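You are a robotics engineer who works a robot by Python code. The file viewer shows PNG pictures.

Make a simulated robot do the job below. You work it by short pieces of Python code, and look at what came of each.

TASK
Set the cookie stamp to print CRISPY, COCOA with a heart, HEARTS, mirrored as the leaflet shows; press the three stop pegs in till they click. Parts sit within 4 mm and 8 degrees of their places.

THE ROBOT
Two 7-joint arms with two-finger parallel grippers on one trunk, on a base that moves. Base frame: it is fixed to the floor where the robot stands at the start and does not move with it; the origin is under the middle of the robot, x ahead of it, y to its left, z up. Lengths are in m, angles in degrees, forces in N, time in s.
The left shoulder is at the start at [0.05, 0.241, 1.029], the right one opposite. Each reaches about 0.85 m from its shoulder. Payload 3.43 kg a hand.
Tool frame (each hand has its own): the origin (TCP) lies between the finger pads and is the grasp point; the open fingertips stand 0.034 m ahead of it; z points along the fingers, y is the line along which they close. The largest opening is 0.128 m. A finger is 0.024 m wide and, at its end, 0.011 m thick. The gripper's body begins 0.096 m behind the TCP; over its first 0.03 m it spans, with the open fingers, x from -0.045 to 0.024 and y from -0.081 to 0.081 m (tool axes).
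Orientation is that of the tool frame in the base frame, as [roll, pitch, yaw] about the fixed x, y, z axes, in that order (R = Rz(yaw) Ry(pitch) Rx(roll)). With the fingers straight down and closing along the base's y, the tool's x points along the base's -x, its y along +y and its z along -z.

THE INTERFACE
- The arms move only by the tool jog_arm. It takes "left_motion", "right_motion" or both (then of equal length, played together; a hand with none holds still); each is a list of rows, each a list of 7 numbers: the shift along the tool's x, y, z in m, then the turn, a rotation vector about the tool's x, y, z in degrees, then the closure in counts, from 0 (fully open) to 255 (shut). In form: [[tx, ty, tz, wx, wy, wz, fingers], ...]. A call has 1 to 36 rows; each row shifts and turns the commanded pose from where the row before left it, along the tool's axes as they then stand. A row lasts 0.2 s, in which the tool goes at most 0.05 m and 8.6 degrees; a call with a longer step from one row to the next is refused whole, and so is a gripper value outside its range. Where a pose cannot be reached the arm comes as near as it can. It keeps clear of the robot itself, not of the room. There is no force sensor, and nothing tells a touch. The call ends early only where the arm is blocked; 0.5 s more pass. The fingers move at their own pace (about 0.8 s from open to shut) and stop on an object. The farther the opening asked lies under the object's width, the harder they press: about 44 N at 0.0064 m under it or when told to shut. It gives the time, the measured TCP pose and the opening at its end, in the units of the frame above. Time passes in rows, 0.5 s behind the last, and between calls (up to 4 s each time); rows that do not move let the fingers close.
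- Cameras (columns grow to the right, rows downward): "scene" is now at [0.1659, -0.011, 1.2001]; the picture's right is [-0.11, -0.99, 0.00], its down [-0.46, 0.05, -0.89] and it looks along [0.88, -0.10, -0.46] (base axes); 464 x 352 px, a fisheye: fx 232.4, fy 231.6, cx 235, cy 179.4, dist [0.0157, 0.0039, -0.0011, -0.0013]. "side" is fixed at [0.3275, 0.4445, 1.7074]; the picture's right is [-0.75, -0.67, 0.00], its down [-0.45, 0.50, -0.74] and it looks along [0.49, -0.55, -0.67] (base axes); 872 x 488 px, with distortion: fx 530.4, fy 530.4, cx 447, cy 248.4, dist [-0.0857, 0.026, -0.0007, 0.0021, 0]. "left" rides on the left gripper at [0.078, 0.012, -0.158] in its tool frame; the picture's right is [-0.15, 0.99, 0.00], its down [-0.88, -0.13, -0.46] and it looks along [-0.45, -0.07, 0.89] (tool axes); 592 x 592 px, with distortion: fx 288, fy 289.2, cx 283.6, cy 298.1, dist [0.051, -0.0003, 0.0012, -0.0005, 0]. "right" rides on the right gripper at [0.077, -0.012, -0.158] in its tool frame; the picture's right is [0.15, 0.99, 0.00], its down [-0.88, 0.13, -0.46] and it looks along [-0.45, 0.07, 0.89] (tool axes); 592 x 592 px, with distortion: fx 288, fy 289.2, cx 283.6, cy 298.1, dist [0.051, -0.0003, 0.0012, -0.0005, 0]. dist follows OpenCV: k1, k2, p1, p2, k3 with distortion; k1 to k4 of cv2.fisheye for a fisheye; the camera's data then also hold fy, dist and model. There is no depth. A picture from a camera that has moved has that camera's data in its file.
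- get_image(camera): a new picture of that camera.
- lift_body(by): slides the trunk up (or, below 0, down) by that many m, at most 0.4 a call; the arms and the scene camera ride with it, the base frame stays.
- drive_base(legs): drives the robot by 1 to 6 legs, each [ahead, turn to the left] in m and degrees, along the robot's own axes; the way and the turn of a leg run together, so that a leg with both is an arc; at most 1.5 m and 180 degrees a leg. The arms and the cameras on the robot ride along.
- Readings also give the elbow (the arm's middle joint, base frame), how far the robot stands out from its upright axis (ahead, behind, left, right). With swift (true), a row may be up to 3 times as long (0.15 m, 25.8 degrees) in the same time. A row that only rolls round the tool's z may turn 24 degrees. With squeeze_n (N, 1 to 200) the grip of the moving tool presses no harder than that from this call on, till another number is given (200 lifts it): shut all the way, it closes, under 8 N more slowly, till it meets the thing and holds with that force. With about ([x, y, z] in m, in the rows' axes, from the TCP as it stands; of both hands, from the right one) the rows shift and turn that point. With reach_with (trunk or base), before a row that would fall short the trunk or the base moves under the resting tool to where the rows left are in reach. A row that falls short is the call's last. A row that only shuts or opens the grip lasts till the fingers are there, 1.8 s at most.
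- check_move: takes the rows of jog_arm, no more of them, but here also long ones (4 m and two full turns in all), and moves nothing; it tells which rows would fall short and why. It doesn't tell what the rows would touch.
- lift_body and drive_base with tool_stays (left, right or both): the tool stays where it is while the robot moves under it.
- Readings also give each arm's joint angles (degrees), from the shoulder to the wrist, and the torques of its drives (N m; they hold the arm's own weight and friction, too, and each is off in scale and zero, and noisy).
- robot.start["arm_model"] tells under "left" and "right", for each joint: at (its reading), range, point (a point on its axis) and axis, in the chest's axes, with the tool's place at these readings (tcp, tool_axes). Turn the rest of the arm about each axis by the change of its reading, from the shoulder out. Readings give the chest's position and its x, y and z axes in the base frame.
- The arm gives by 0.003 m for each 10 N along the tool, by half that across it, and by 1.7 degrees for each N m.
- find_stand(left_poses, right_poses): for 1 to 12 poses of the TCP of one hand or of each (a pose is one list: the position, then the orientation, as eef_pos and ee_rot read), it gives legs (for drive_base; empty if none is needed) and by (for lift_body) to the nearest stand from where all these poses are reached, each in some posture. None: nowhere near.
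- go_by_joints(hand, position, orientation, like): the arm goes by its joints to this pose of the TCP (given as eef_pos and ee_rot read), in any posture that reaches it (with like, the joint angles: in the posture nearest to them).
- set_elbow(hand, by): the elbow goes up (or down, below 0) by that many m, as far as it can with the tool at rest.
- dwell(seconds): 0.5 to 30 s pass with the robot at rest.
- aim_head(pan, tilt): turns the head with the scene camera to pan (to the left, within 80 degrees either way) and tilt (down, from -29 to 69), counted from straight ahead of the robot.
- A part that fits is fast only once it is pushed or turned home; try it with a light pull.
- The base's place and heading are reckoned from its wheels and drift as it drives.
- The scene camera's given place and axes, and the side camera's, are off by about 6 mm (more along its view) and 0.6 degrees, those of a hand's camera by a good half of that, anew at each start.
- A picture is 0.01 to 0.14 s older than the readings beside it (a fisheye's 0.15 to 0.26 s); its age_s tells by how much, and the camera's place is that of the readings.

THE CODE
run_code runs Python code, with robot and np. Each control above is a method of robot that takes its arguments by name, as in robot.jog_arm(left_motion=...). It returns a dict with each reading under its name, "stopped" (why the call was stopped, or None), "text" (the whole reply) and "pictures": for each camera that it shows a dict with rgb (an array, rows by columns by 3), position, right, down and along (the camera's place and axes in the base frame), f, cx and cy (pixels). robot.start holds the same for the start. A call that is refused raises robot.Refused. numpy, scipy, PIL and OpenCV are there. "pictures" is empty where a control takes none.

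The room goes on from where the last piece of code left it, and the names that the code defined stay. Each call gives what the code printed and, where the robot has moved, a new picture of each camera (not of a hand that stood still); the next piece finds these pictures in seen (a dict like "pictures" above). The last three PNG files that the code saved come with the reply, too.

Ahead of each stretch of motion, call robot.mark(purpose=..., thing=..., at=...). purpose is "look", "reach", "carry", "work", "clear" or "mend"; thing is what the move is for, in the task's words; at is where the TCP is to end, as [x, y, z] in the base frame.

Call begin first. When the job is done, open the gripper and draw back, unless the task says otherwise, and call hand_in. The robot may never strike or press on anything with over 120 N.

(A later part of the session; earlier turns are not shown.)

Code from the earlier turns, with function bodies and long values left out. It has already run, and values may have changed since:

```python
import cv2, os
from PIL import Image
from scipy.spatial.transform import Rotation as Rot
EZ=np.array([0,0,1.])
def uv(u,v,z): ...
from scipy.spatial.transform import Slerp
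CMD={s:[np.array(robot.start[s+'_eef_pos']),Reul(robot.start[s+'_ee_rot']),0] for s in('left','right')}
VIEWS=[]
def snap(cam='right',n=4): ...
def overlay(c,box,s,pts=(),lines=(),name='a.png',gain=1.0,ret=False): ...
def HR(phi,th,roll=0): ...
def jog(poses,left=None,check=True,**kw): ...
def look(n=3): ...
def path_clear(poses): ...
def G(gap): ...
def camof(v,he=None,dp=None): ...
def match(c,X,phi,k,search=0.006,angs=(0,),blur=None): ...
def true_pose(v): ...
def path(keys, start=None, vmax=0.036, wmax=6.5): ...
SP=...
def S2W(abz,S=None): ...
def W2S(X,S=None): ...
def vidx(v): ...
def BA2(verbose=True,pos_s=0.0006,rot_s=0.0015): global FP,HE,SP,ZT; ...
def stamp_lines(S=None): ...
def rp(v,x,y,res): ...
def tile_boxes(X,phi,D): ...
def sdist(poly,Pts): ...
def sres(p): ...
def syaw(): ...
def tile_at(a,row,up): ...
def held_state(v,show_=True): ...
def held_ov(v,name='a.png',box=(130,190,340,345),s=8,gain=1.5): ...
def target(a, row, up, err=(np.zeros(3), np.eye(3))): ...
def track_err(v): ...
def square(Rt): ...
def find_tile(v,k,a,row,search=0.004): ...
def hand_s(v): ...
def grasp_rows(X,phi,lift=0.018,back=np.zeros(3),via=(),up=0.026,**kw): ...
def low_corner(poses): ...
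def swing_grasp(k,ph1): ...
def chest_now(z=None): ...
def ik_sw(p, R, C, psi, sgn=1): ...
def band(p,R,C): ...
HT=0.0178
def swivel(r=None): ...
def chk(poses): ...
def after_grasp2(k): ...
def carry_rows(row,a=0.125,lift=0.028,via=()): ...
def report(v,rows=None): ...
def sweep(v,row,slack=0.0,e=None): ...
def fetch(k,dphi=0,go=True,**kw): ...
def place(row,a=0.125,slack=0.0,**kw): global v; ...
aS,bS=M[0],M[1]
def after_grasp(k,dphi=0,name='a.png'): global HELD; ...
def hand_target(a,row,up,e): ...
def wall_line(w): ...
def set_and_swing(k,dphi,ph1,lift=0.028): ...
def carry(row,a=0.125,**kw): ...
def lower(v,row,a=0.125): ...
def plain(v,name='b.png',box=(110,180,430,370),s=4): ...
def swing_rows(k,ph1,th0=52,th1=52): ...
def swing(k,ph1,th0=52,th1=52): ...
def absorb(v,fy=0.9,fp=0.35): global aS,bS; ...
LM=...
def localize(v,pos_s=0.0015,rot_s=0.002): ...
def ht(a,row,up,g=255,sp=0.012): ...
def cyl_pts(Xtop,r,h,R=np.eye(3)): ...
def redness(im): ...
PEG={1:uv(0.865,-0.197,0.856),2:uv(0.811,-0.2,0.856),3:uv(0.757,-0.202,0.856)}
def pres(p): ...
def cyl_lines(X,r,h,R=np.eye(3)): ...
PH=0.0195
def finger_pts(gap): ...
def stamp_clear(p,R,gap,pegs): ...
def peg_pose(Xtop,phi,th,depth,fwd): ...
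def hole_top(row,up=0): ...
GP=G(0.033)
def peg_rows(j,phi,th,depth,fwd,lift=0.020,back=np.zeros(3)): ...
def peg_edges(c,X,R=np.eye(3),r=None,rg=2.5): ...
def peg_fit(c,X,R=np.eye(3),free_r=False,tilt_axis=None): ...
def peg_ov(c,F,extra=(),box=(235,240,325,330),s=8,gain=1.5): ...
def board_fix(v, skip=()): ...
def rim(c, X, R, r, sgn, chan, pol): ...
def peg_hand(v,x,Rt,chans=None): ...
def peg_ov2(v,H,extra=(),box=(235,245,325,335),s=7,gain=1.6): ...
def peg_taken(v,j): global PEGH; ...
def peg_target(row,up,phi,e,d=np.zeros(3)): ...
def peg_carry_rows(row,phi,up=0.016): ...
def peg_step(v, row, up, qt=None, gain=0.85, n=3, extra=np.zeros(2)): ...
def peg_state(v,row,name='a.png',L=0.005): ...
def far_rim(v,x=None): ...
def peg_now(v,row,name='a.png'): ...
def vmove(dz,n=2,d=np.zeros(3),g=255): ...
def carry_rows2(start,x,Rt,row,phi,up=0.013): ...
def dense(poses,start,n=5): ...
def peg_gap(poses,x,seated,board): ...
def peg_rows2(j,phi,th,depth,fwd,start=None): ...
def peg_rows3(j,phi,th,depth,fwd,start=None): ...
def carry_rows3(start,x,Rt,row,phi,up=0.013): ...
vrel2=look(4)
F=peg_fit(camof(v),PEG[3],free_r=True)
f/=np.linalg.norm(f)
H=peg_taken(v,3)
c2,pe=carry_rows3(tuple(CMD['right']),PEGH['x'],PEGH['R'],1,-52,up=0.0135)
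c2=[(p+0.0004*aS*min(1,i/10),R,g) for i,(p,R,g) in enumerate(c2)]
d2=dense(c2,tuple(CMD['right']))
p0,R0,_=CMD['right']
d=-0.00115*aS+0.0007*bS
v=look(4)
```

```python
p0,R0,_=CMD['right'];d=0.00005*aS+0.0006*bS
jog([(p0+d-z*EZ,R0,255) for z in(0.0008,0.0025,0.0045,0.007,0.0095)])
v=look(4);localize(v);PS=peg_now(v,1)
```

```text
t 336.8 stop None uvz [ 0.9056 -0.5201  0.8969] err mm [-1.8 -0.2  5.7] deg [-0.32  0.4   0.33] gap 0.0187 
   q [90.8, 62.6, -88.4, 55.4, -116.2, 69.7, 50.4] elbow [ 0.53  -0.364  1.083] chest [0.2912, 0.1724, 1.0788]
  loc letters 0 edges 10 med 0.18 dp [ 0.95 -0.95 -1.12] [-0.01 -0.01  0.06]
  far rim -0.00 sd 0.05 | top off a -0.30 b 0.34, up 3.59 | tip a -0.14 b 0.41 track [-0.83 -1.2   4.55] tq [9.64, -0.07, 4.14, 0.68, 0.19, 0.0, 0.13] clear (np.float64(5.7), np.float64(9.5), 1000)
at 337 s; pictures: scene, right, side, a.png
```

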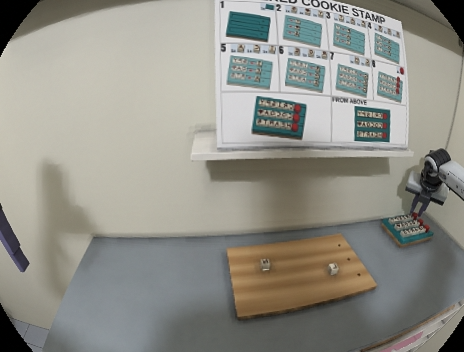

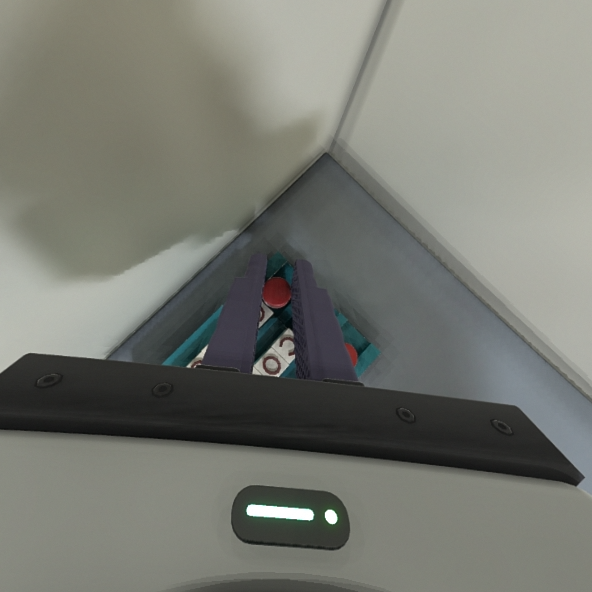

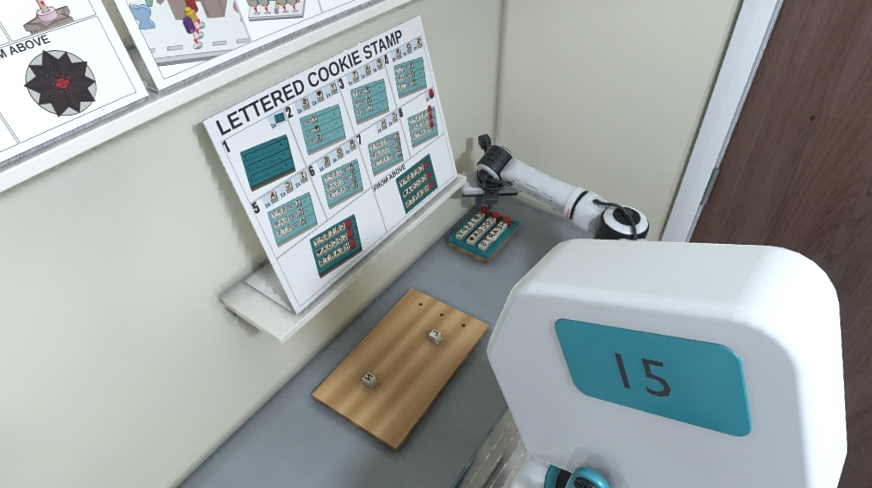

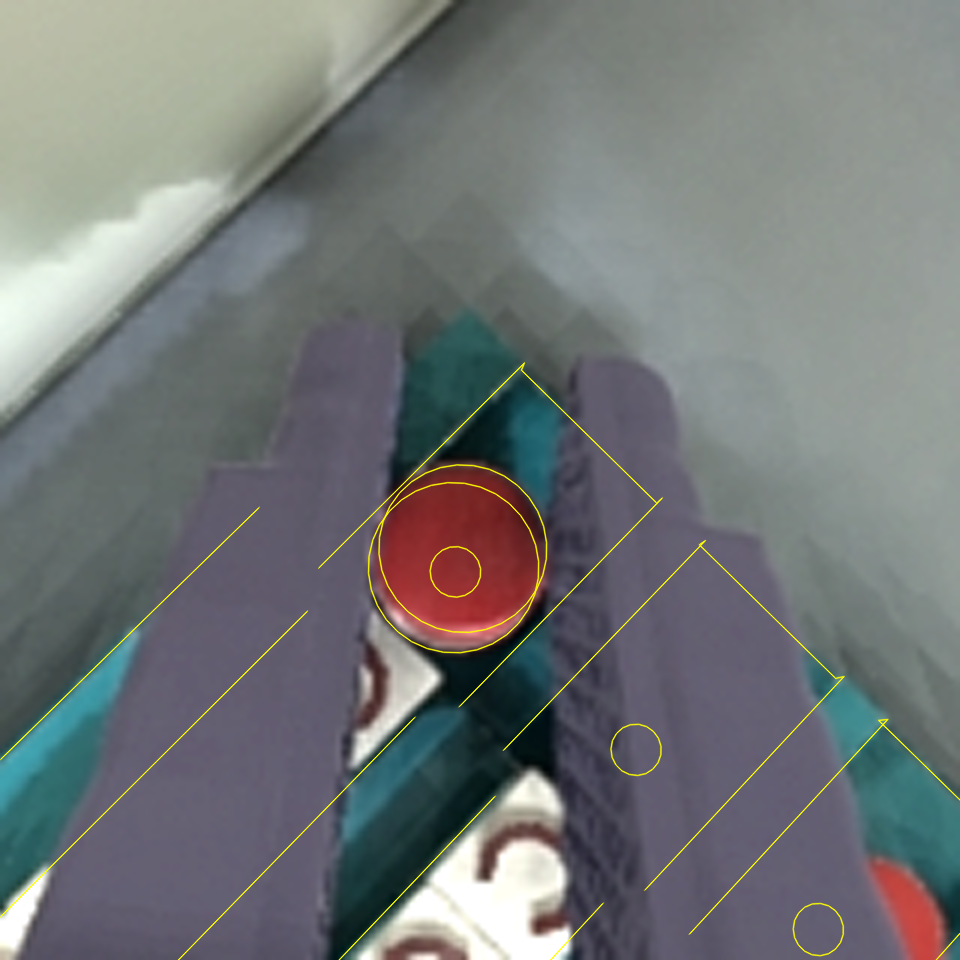

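```python
v=vmove(-0.010,n=4);PS=peg_now(v,1)
```

```text
t 337.9 stop None uvz [ 0.9052 -0.5197  0.8926] err mm [-2.1  0.1 11.4] deg [-0.03  0.7   0.5 ] gap 0.0187 
   q [90.0, 63.0, -88.3, 56.0, -116.5, 68.7, 51.2] elbow [ 0.528 -0.367  1.079] chest [0.2911, 0.1727, 1.0781]
  loc letters 0 edges 7 med 0.06 dp [ 0.99 -0.02 -0.25] [-0.01 -0.01  0.14]
  far rim 0.12 sd 0.07 | top off a -1.57 b 0.24, up 0.18 | tip a -1.39 b 0.51 track [-1.14  0.08 11.12] tq [3.84, -0.81, 1.78, 0.6, 1.42, 0.61, 0.08] clear (np.float64(3.1), np.float64(6.2), 1000)
at 338 s; pictures: scene, right, side, a.png
```

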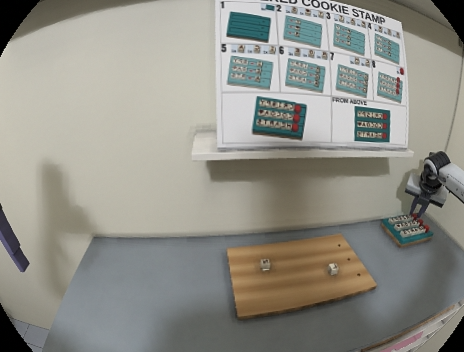

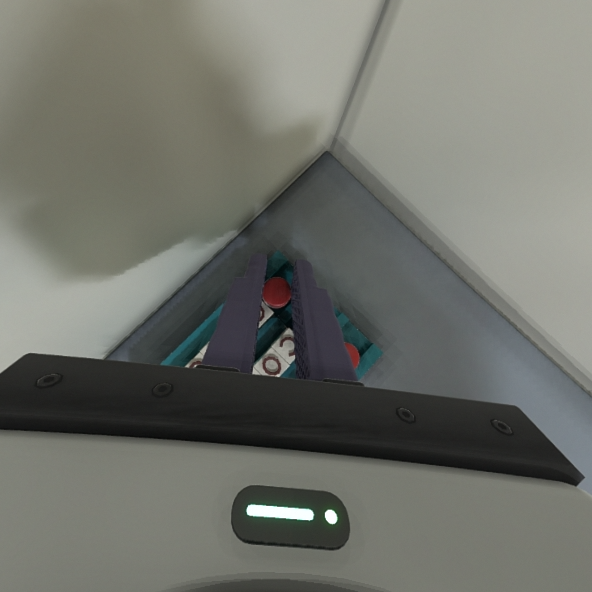

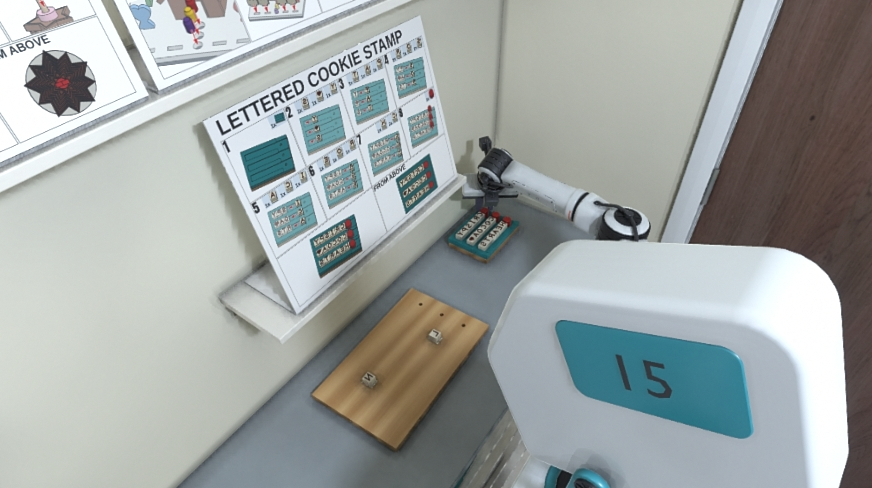

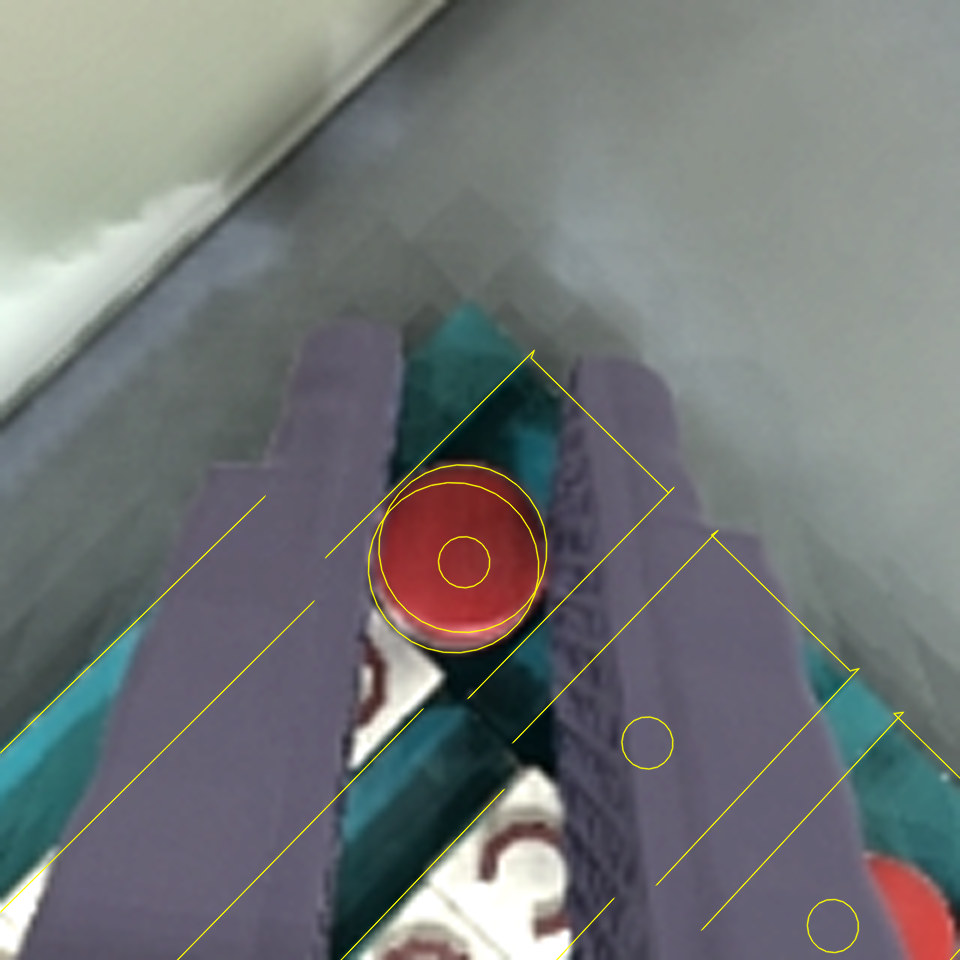

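```python
vA=v
v=vmove(-0.0025,n=2);PS=peg_now(v,1)
def flow(a,b,box):
    x0,y0,x1,y1=box;A=cv2.cvtColor(a['rgb'][y0:y1,x0:x1],cv2.COLOR_RGB2GRAY).astype(np.float32);B=cv2.cvtColor(b['rgb'][y0:y1,x0:x1],cv2.COLOR_RGB2GRAY).astype(np.float32)
    W=np.eye(2,3,dtype=np.float32);cc,W=cv2.findTransformECC(A,B,W,cv2.MOTION_TRANSLATION,(3,100,1e-6),None,1);return W[:,2].round(2),round(cc,3)
for a_,b_ in((VIEWS[-3],vA),(vA,v)):
    print([flow(a_,b_,bx) for bx in((160,345,190,364),(256,335,292,372),(360,330,388,376))])
```

```text
t 338.4 stop None uvz [ 0.9052 -0.5197  0.8926] err mm [-2.1  0.1 13.9] deg [0.02 0.9  0.41] gap 0.0187 
   q [89.9, 62.9, -88.3, 55.9, -116.5, 68.6, 51.2] elbow [ 0.528 -0.367  1.079] chest [0.2908, 0.1729, 1.0781]
  loc letters 0 edges 11 med 0.07 dp [ 0.87 -1.3  -0.41] [-0.   -0.03 -0.04]
  far rim 0.11 sd 0.10 | top off a -0.21 b 0.18, up 0.05 | tip a 0.04 b 0.51 track [-1.26 -1.2  13.46] tq [2.21, -0.67, 0.79, 1.49, 1.74, 0.66, 0.14] clear (np.float64(3.8), np.float64(6.2), 1000)
[(array([-0.81, -0.57], dtype=float32), 0.885), (array([0.09, 0.33], dtype=float32), 0.978), (array([2.02, 0.48], dtype=float32), 0.986)]
[(array([0.23, 0.07], dtype=float32), 0.962), (array([0.08, 0.11], dtype=float32), 0.996), (array([ 0.06, -0.03], dtype=float32), 0.99)]
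at 338 s; pictures: scene, side, a.png
```

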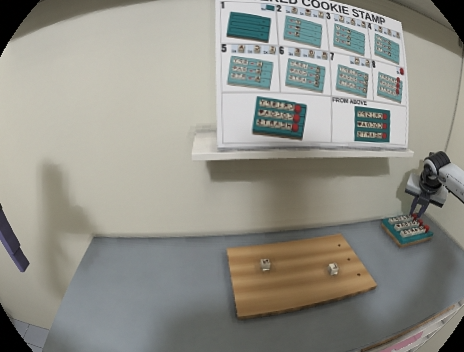

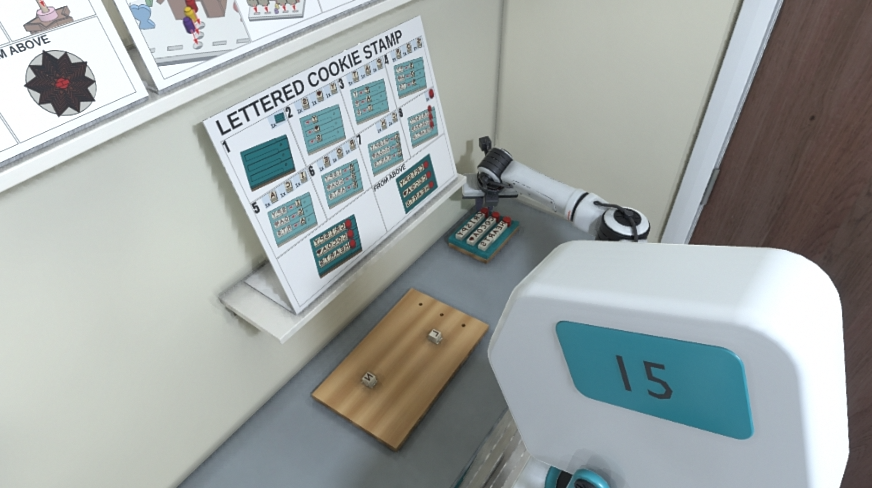

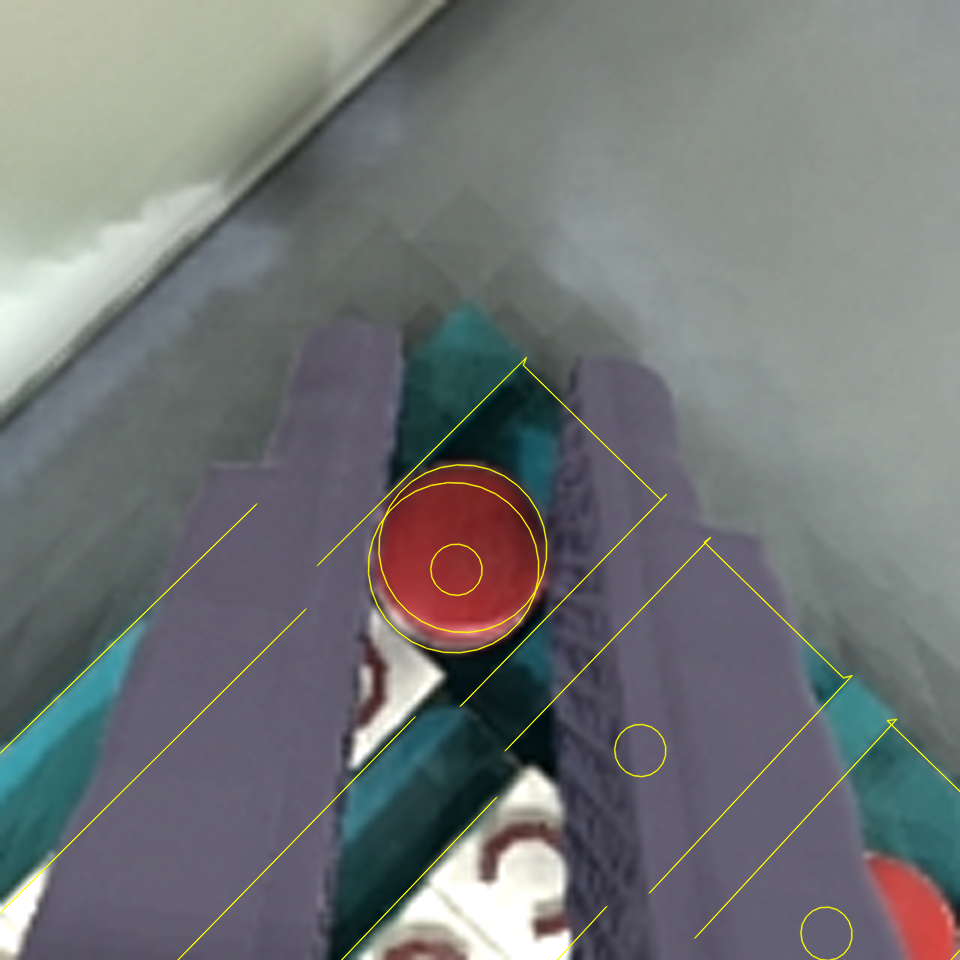

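```python
vB=v
robot.mark(purpose='work',thing='light pull on the far stop peg',at=list(map(float,CMD['right'][0]+0.015*EZ)))
v=vmove(0.015,n=4);PS=peg_now(v,1)
print([flow(vB,v,bx) for bx in((160,345,190,364),(256,335,292,372),(360,330,388,376))])
```

```text
t 339.5 stop None uvz [ 0.9053 -0.5212  0.8923] err mm [-2.  -1.4 -1.4] deg [-0.36 -0.1   0.25] gap 0.0187 
   q [90.5, 62.5, -88.1, 55.2, -116.0, 69.8, 50.1] elbow [ 0.531 -0.365  1.081] chest [0.2924, 0.1716, 1.0765]
  loc letters 0 edges 10 med 0.12 dp [ 1.45 -0.56 -0.8 ] [-0.    0.02  0.11]
  far rim -0.00 sd 0.09 | top off a 0.32 b 0.41, up -0.74 | tip a 0.33 b 0.32 track [-0.56 -1.99 -2.23] tq [14.89, -0.17, 6.95, -0.01, -0.79, -0.48, 0.02] clear (np.float64(3.7), np.float64(5.3), 1000)
[(array([-0.14, -0.17], dtype=float32), 0.974), (array([-0.34,  0.52], dtype=float32), 0.987), (array([-0.79,  0.58], dtype=float32), 0.993)]
at 339 s; pictures: scene, side, a.png
```

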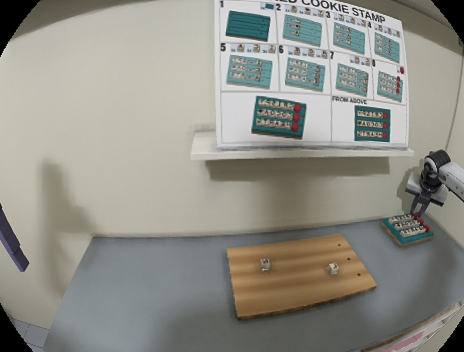

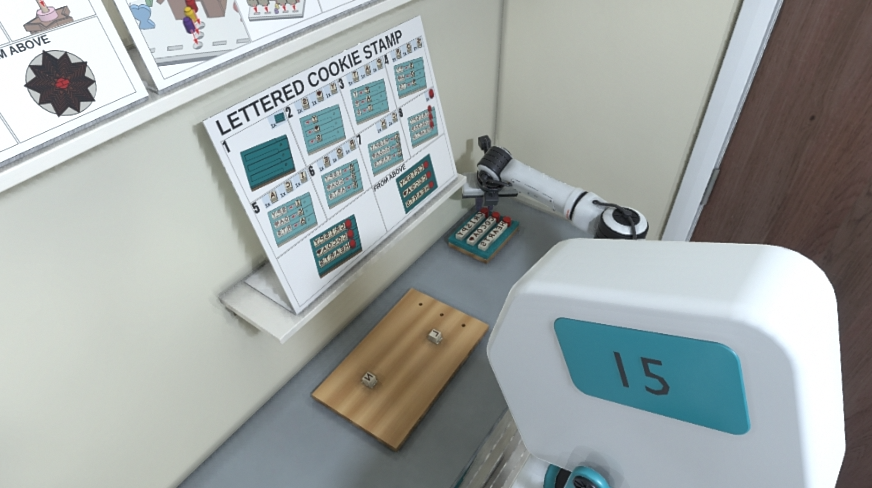

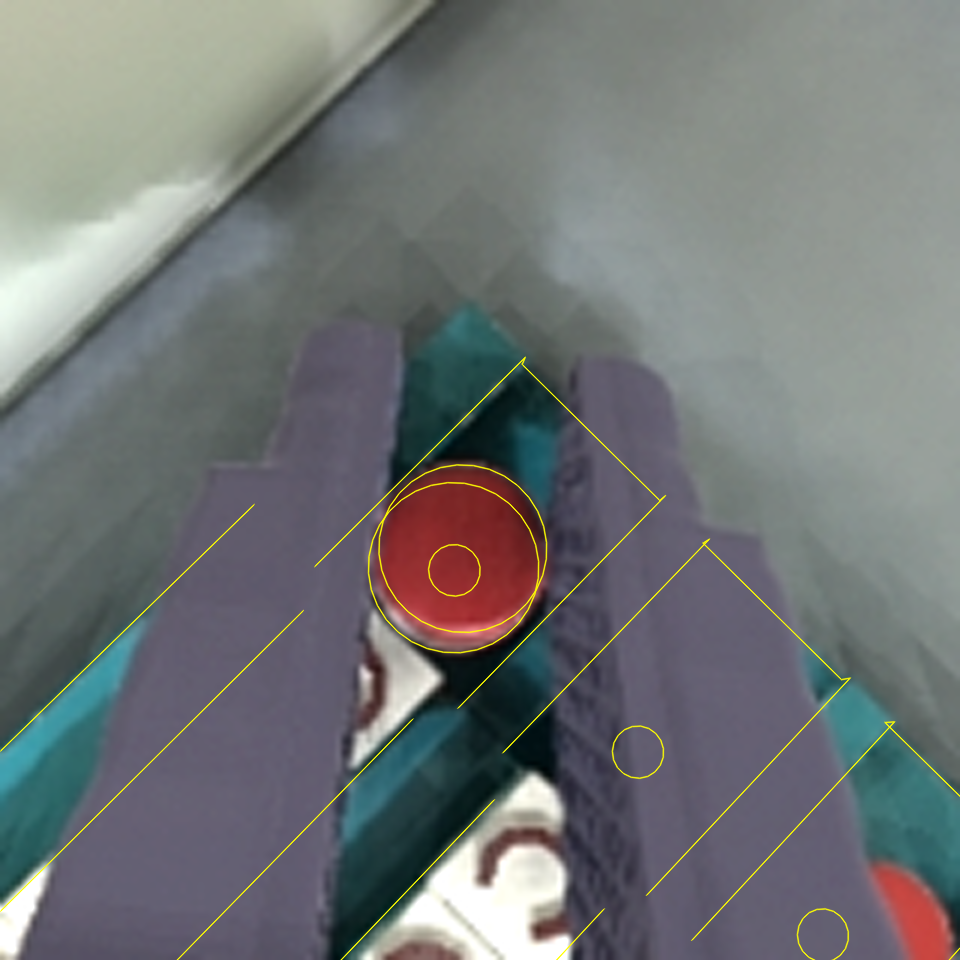

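```python
p0,R0,_=CMD['right'];p,R=true_pose(v);print([stamp_clear(p,R,g,[-1,0]) for g in(0.024,0.026)])
g1=G(0.026);Re=HR(-12,40);pe=uv(0.705,-0.465,0.975);sl=Slerp([0,1],Rot.from_matrix([R0,Re]))
poses=path([(p0+0.022*EZ,R0,g1,0.010),(p0+uv(-0.04,0.008,0.05),sl(0.2).as_matrix(),g1*0.8,0.025),(pe,Re,0)],start=(p0,R0,g1))
d1=dense(poses,(p0,R0,g1));print(np.round(path_clear(d1)*1000),chk(poses))
assert path_clear(d1).min()>0.015
robot.mark(purpose='clear',thing='cookie stamp',at=list(map(float,pe)))
jog([(p0,R0,g1)]+poses)
v=look(8);localize(v);vfin=v
Image.fromarray(cv2.resize(v['rgb'][80:270,170:420],None,fx=5,fy=5,interpolation=cv2.INTER_CUBIC)).save('a.png')
sd3_=snap('side',n=8)
Image.fromarray(cv2.resize(np.asarray(sd3_['rgb'])[195:270,440:530],None,fx=11,fy=11,interpolation=cv2.INTER_CUBIC)).save('d.png')
```

```text
[(np.float64(3.8), np.float64(5.1), np.float64(6.8)), (np.float64(3.7), np.float64(5.0), np.float64(6.7))]
[ 20.  53. 114.  99.] every row is in reach
t 342.8 stop None uvz [ 0.7037 -0.4654  0.975 ] err mm [-1.3 -0.4  0. ] deg [-0.63 -0.1   0.15] gap 0.128 
   q [101.2, 112.8, -83.2, 109.2, -95.6, 68.4, 10.1] elbow [ 0.274 -0.403  1.065] chest [0.2922, 0.1717, 1.0817]
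  loc letters 18 edges 34 med 0.14 dp [ 0.28 -0.91 -0.23] [ 0.03 -0.05  0.21]
at 343 s; pictures: scene, right, side, a.png, d.png
```

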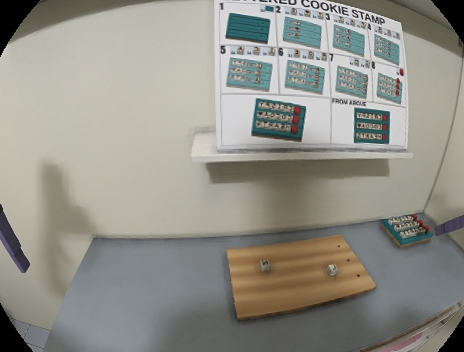

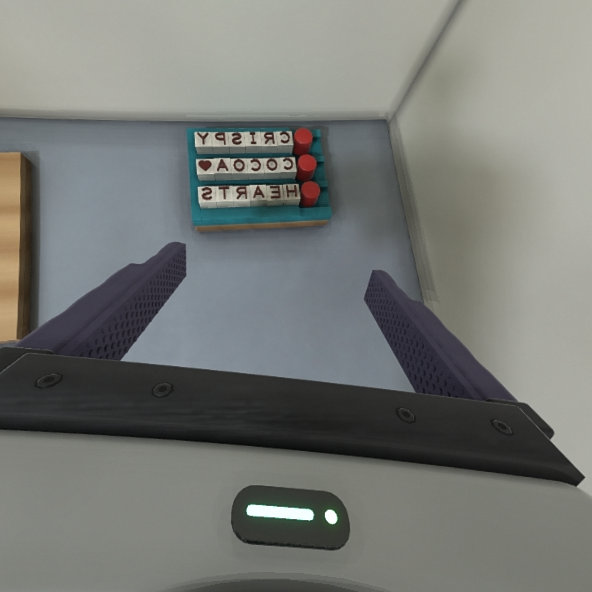

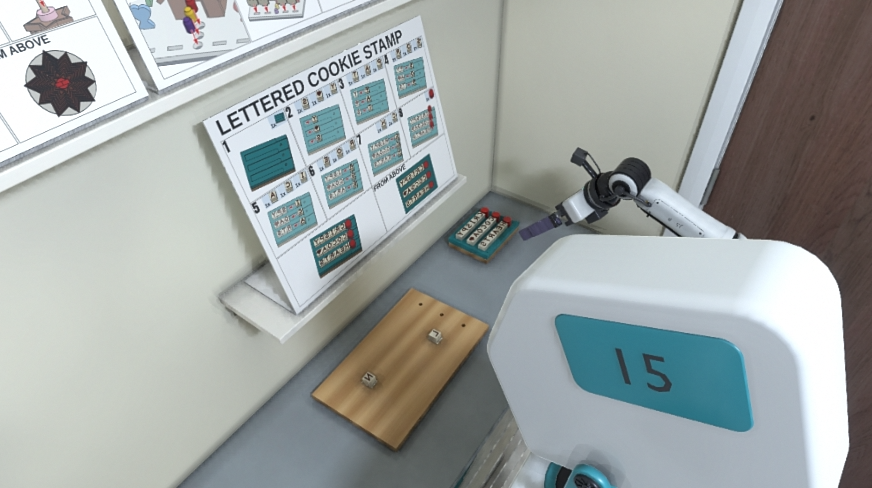

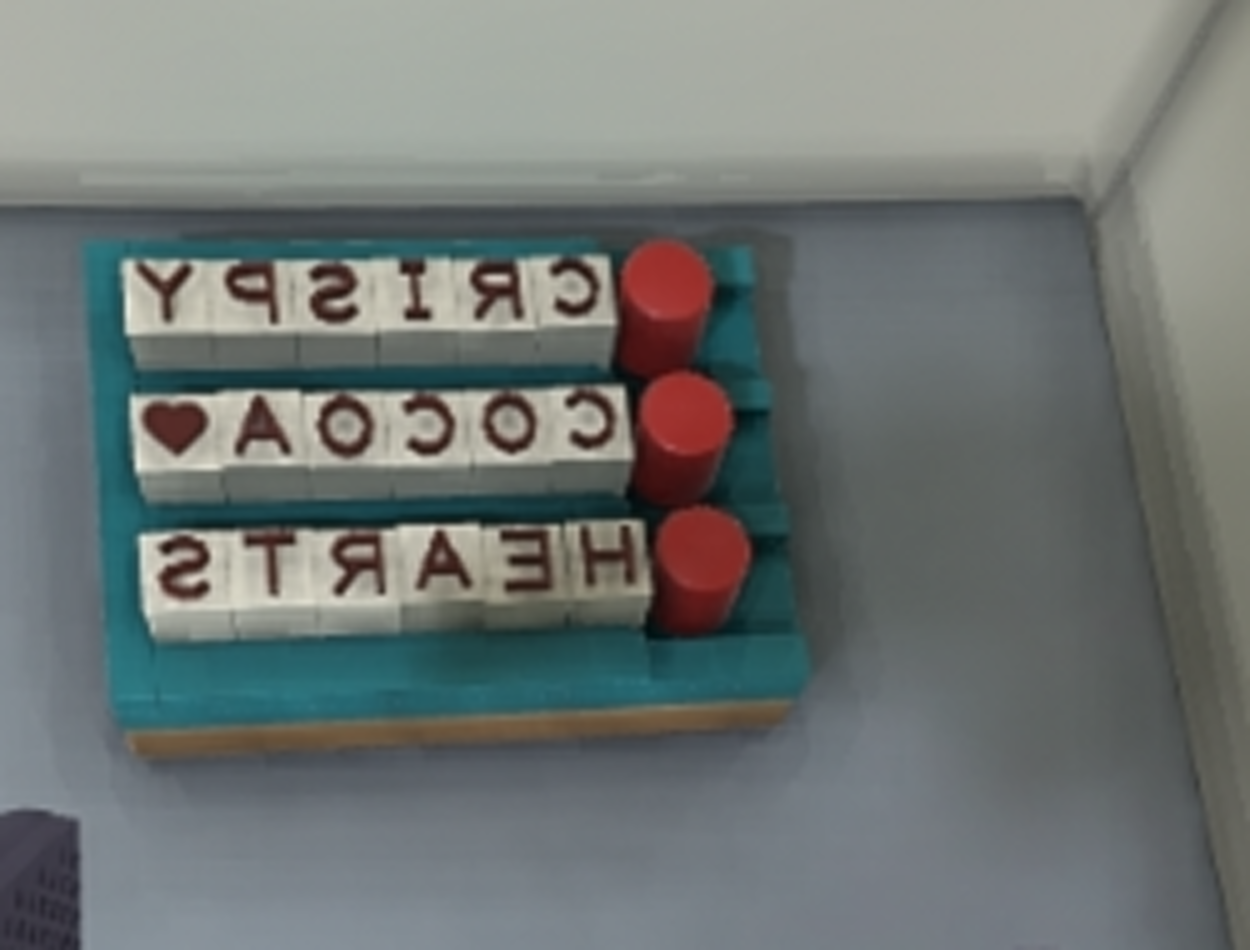

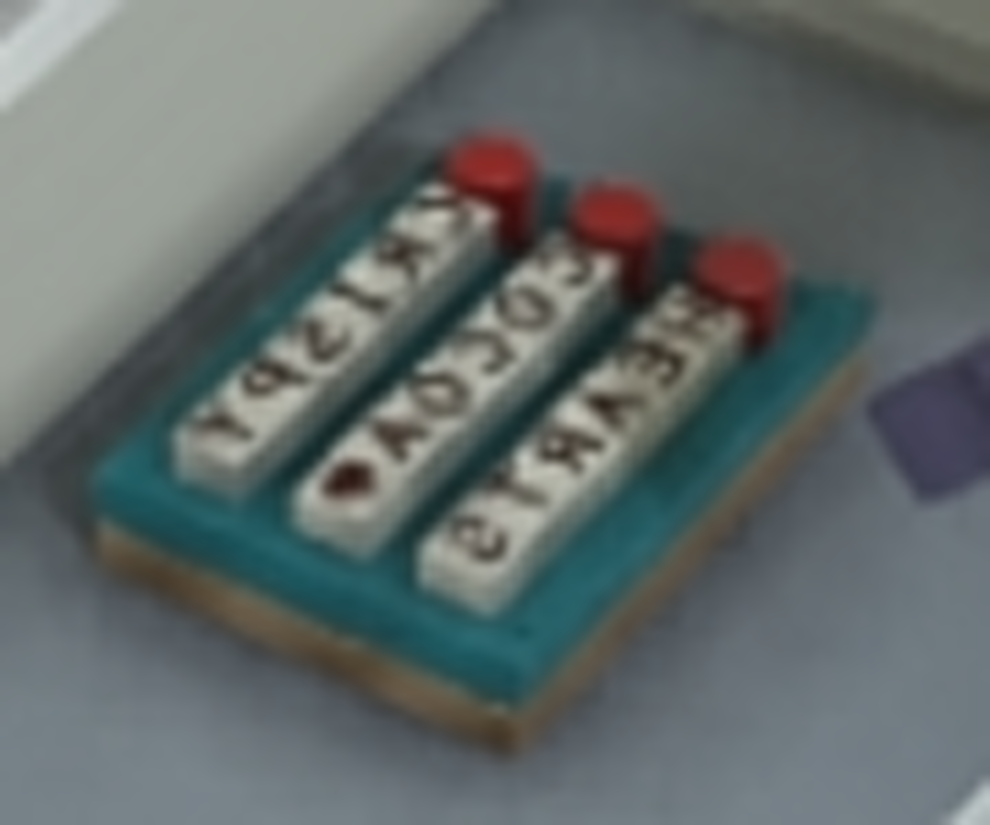

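```python
c=camof(vfin)
lines=[]
for row in(-1,0,1):
    X=hole_top(row,0);f=X-c['position'];f[2]=0;f/=np.linalg.norm(f);Rp=np.array([f,np.cross(EZ,f),EZ]).T
    a,A,_=rim(c,X,Rp,0.0100,1,(-1,1,0),1);b,_,_=rim(c,X,Rp,0.0100,-1,(0.7,0.3,0),-1);d,_,_=rim(c,X-PH*EZ,Rp,0.0100,-1,(1,-1,0),-1)
    w=X-c['position'];tn=np.hypot(*w[:2])/-w[2]
    print('row',row,'far rim %.2f near top rim %.2f foot rim %.2f'%tuple(1000*np.median(x/np.cos(A)) for x in(a,b,d)),'tan %.2f'%tn,'top height %.1f'%(PH*1000+1000*(np.median(a/np.cos(A))-np.median(b/np.cos(A)))/2/tn))
    lines+=cyl_lines(X,0.010,PH,np.eye(3))
overlay(c,(270,115,345,220),9,lines=lines,gain=1.6,name='a.png')
for k,(row,a,b) in LM.items():
    X0=S2W([a/1000,row*SP['p']+b/1000,HT-SP['df']]);s,X,ang=match(c,X0,syaw(),k,0.004);q=W2S(X)
    print(k,row,'%.2f a %.1f b %.1f ang %.1f'%(s,q[0]*1000,(q[1]-row*SP['p'])*1000,ang-syaw()),end=' | ')
c_=snap('scene',n=8)
Image.fromarray(cv2.resize(c_['rgb'][92:150,245:410],None,fx=8,fy=8,interpolation=cv2.INTER_CUBIC)).save('c.png')
```

```text
row -1 far rim -0.00 near top rim 0.44 foot rim 0.11 tan 0.70 top height 19.2
row 0 far rim 0.35 near top rim 0.31 foot rim -0.70 tan 0.80 top height 19.5
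row 1 far rim 0.42 near top rim -0.26 foot rim -0.94 tan 0.92 top height 19.9
S2 -1 0.96 a 9.1 b 0.7 ang 0.0 | T -1 0.96 a 27.1 b 0.8 ang 0.0 | R2 -1 0.94 a 45.3 b 0.4 ang 0.0 | A1 -1 0.95 a 63.1 b 0.5 ang 0.0 | heart 0 0.95 a 9.2 b 0.3 ang 0.0 | A2 0 0.97 a 27.1 b 0.7 ang 0.0 | O2 0 0.95 a 45.2 b 0.1 ang 0.0 | C2 0 0.96 a 63.0 b -0.0 ang 0.0 | Y 1 0.97 a 9.3 b 0.1 ang 0.0 | P 1 0.94 a 27.7 b -0.0 ang 0.0 | S1 1 0.96 a 45.2 b -0.1 ang 0.0 | I 1 0.95 a 63.4 b 0.2 ang 0.0 | R1 1 0.94 a 81.6 b 0.2 ang 0.0 | E -1 0.93 a 81.6 b -0.2 ang 0.0 | H -1 0.93 a 99.5 b -0.0 ang 0.0 | O1 0 0.95 a 81.2 b -0.0 ang 0.0 | C3 1 0.95 a 99.2 b 0.6 ang 0.0 | C1 0 0.95 a 99.1 b 0.4 ang 0.0 |
at 343 s; pictures: a.png, c.png
```

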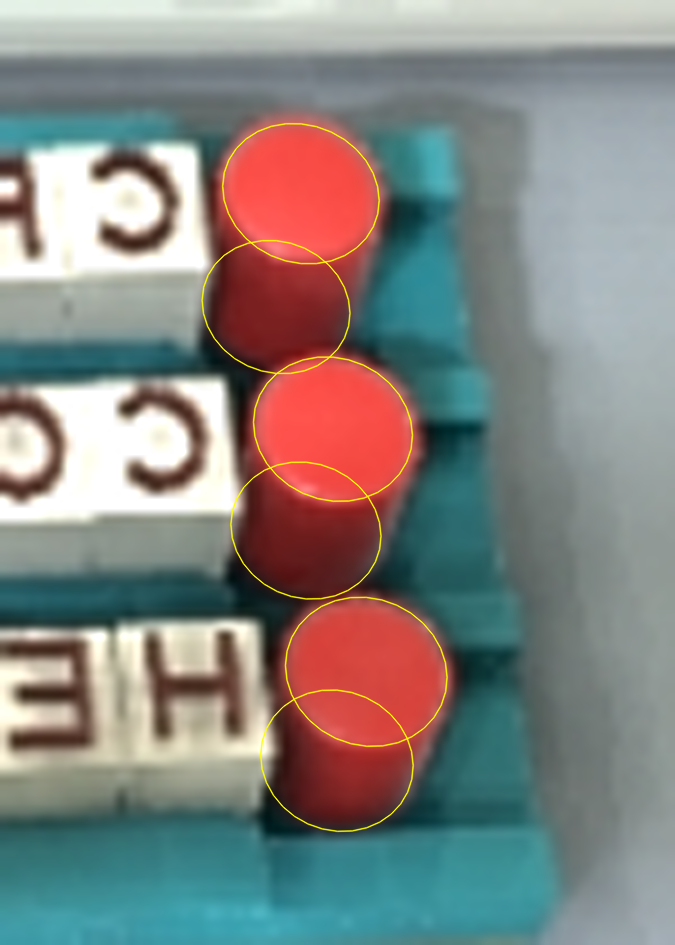

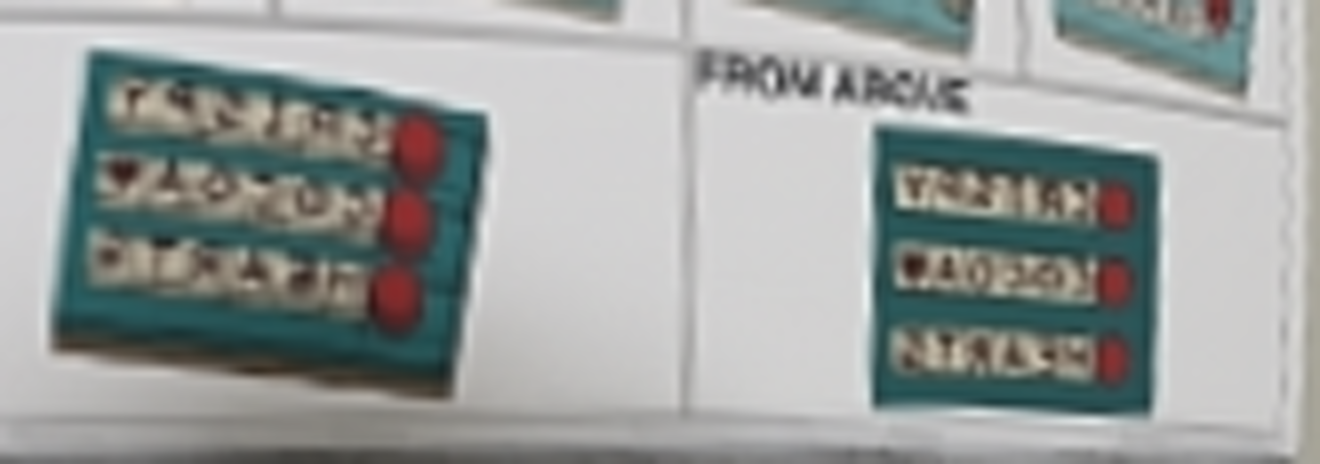

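Request:
hand_in()

```text
Handed in.
```

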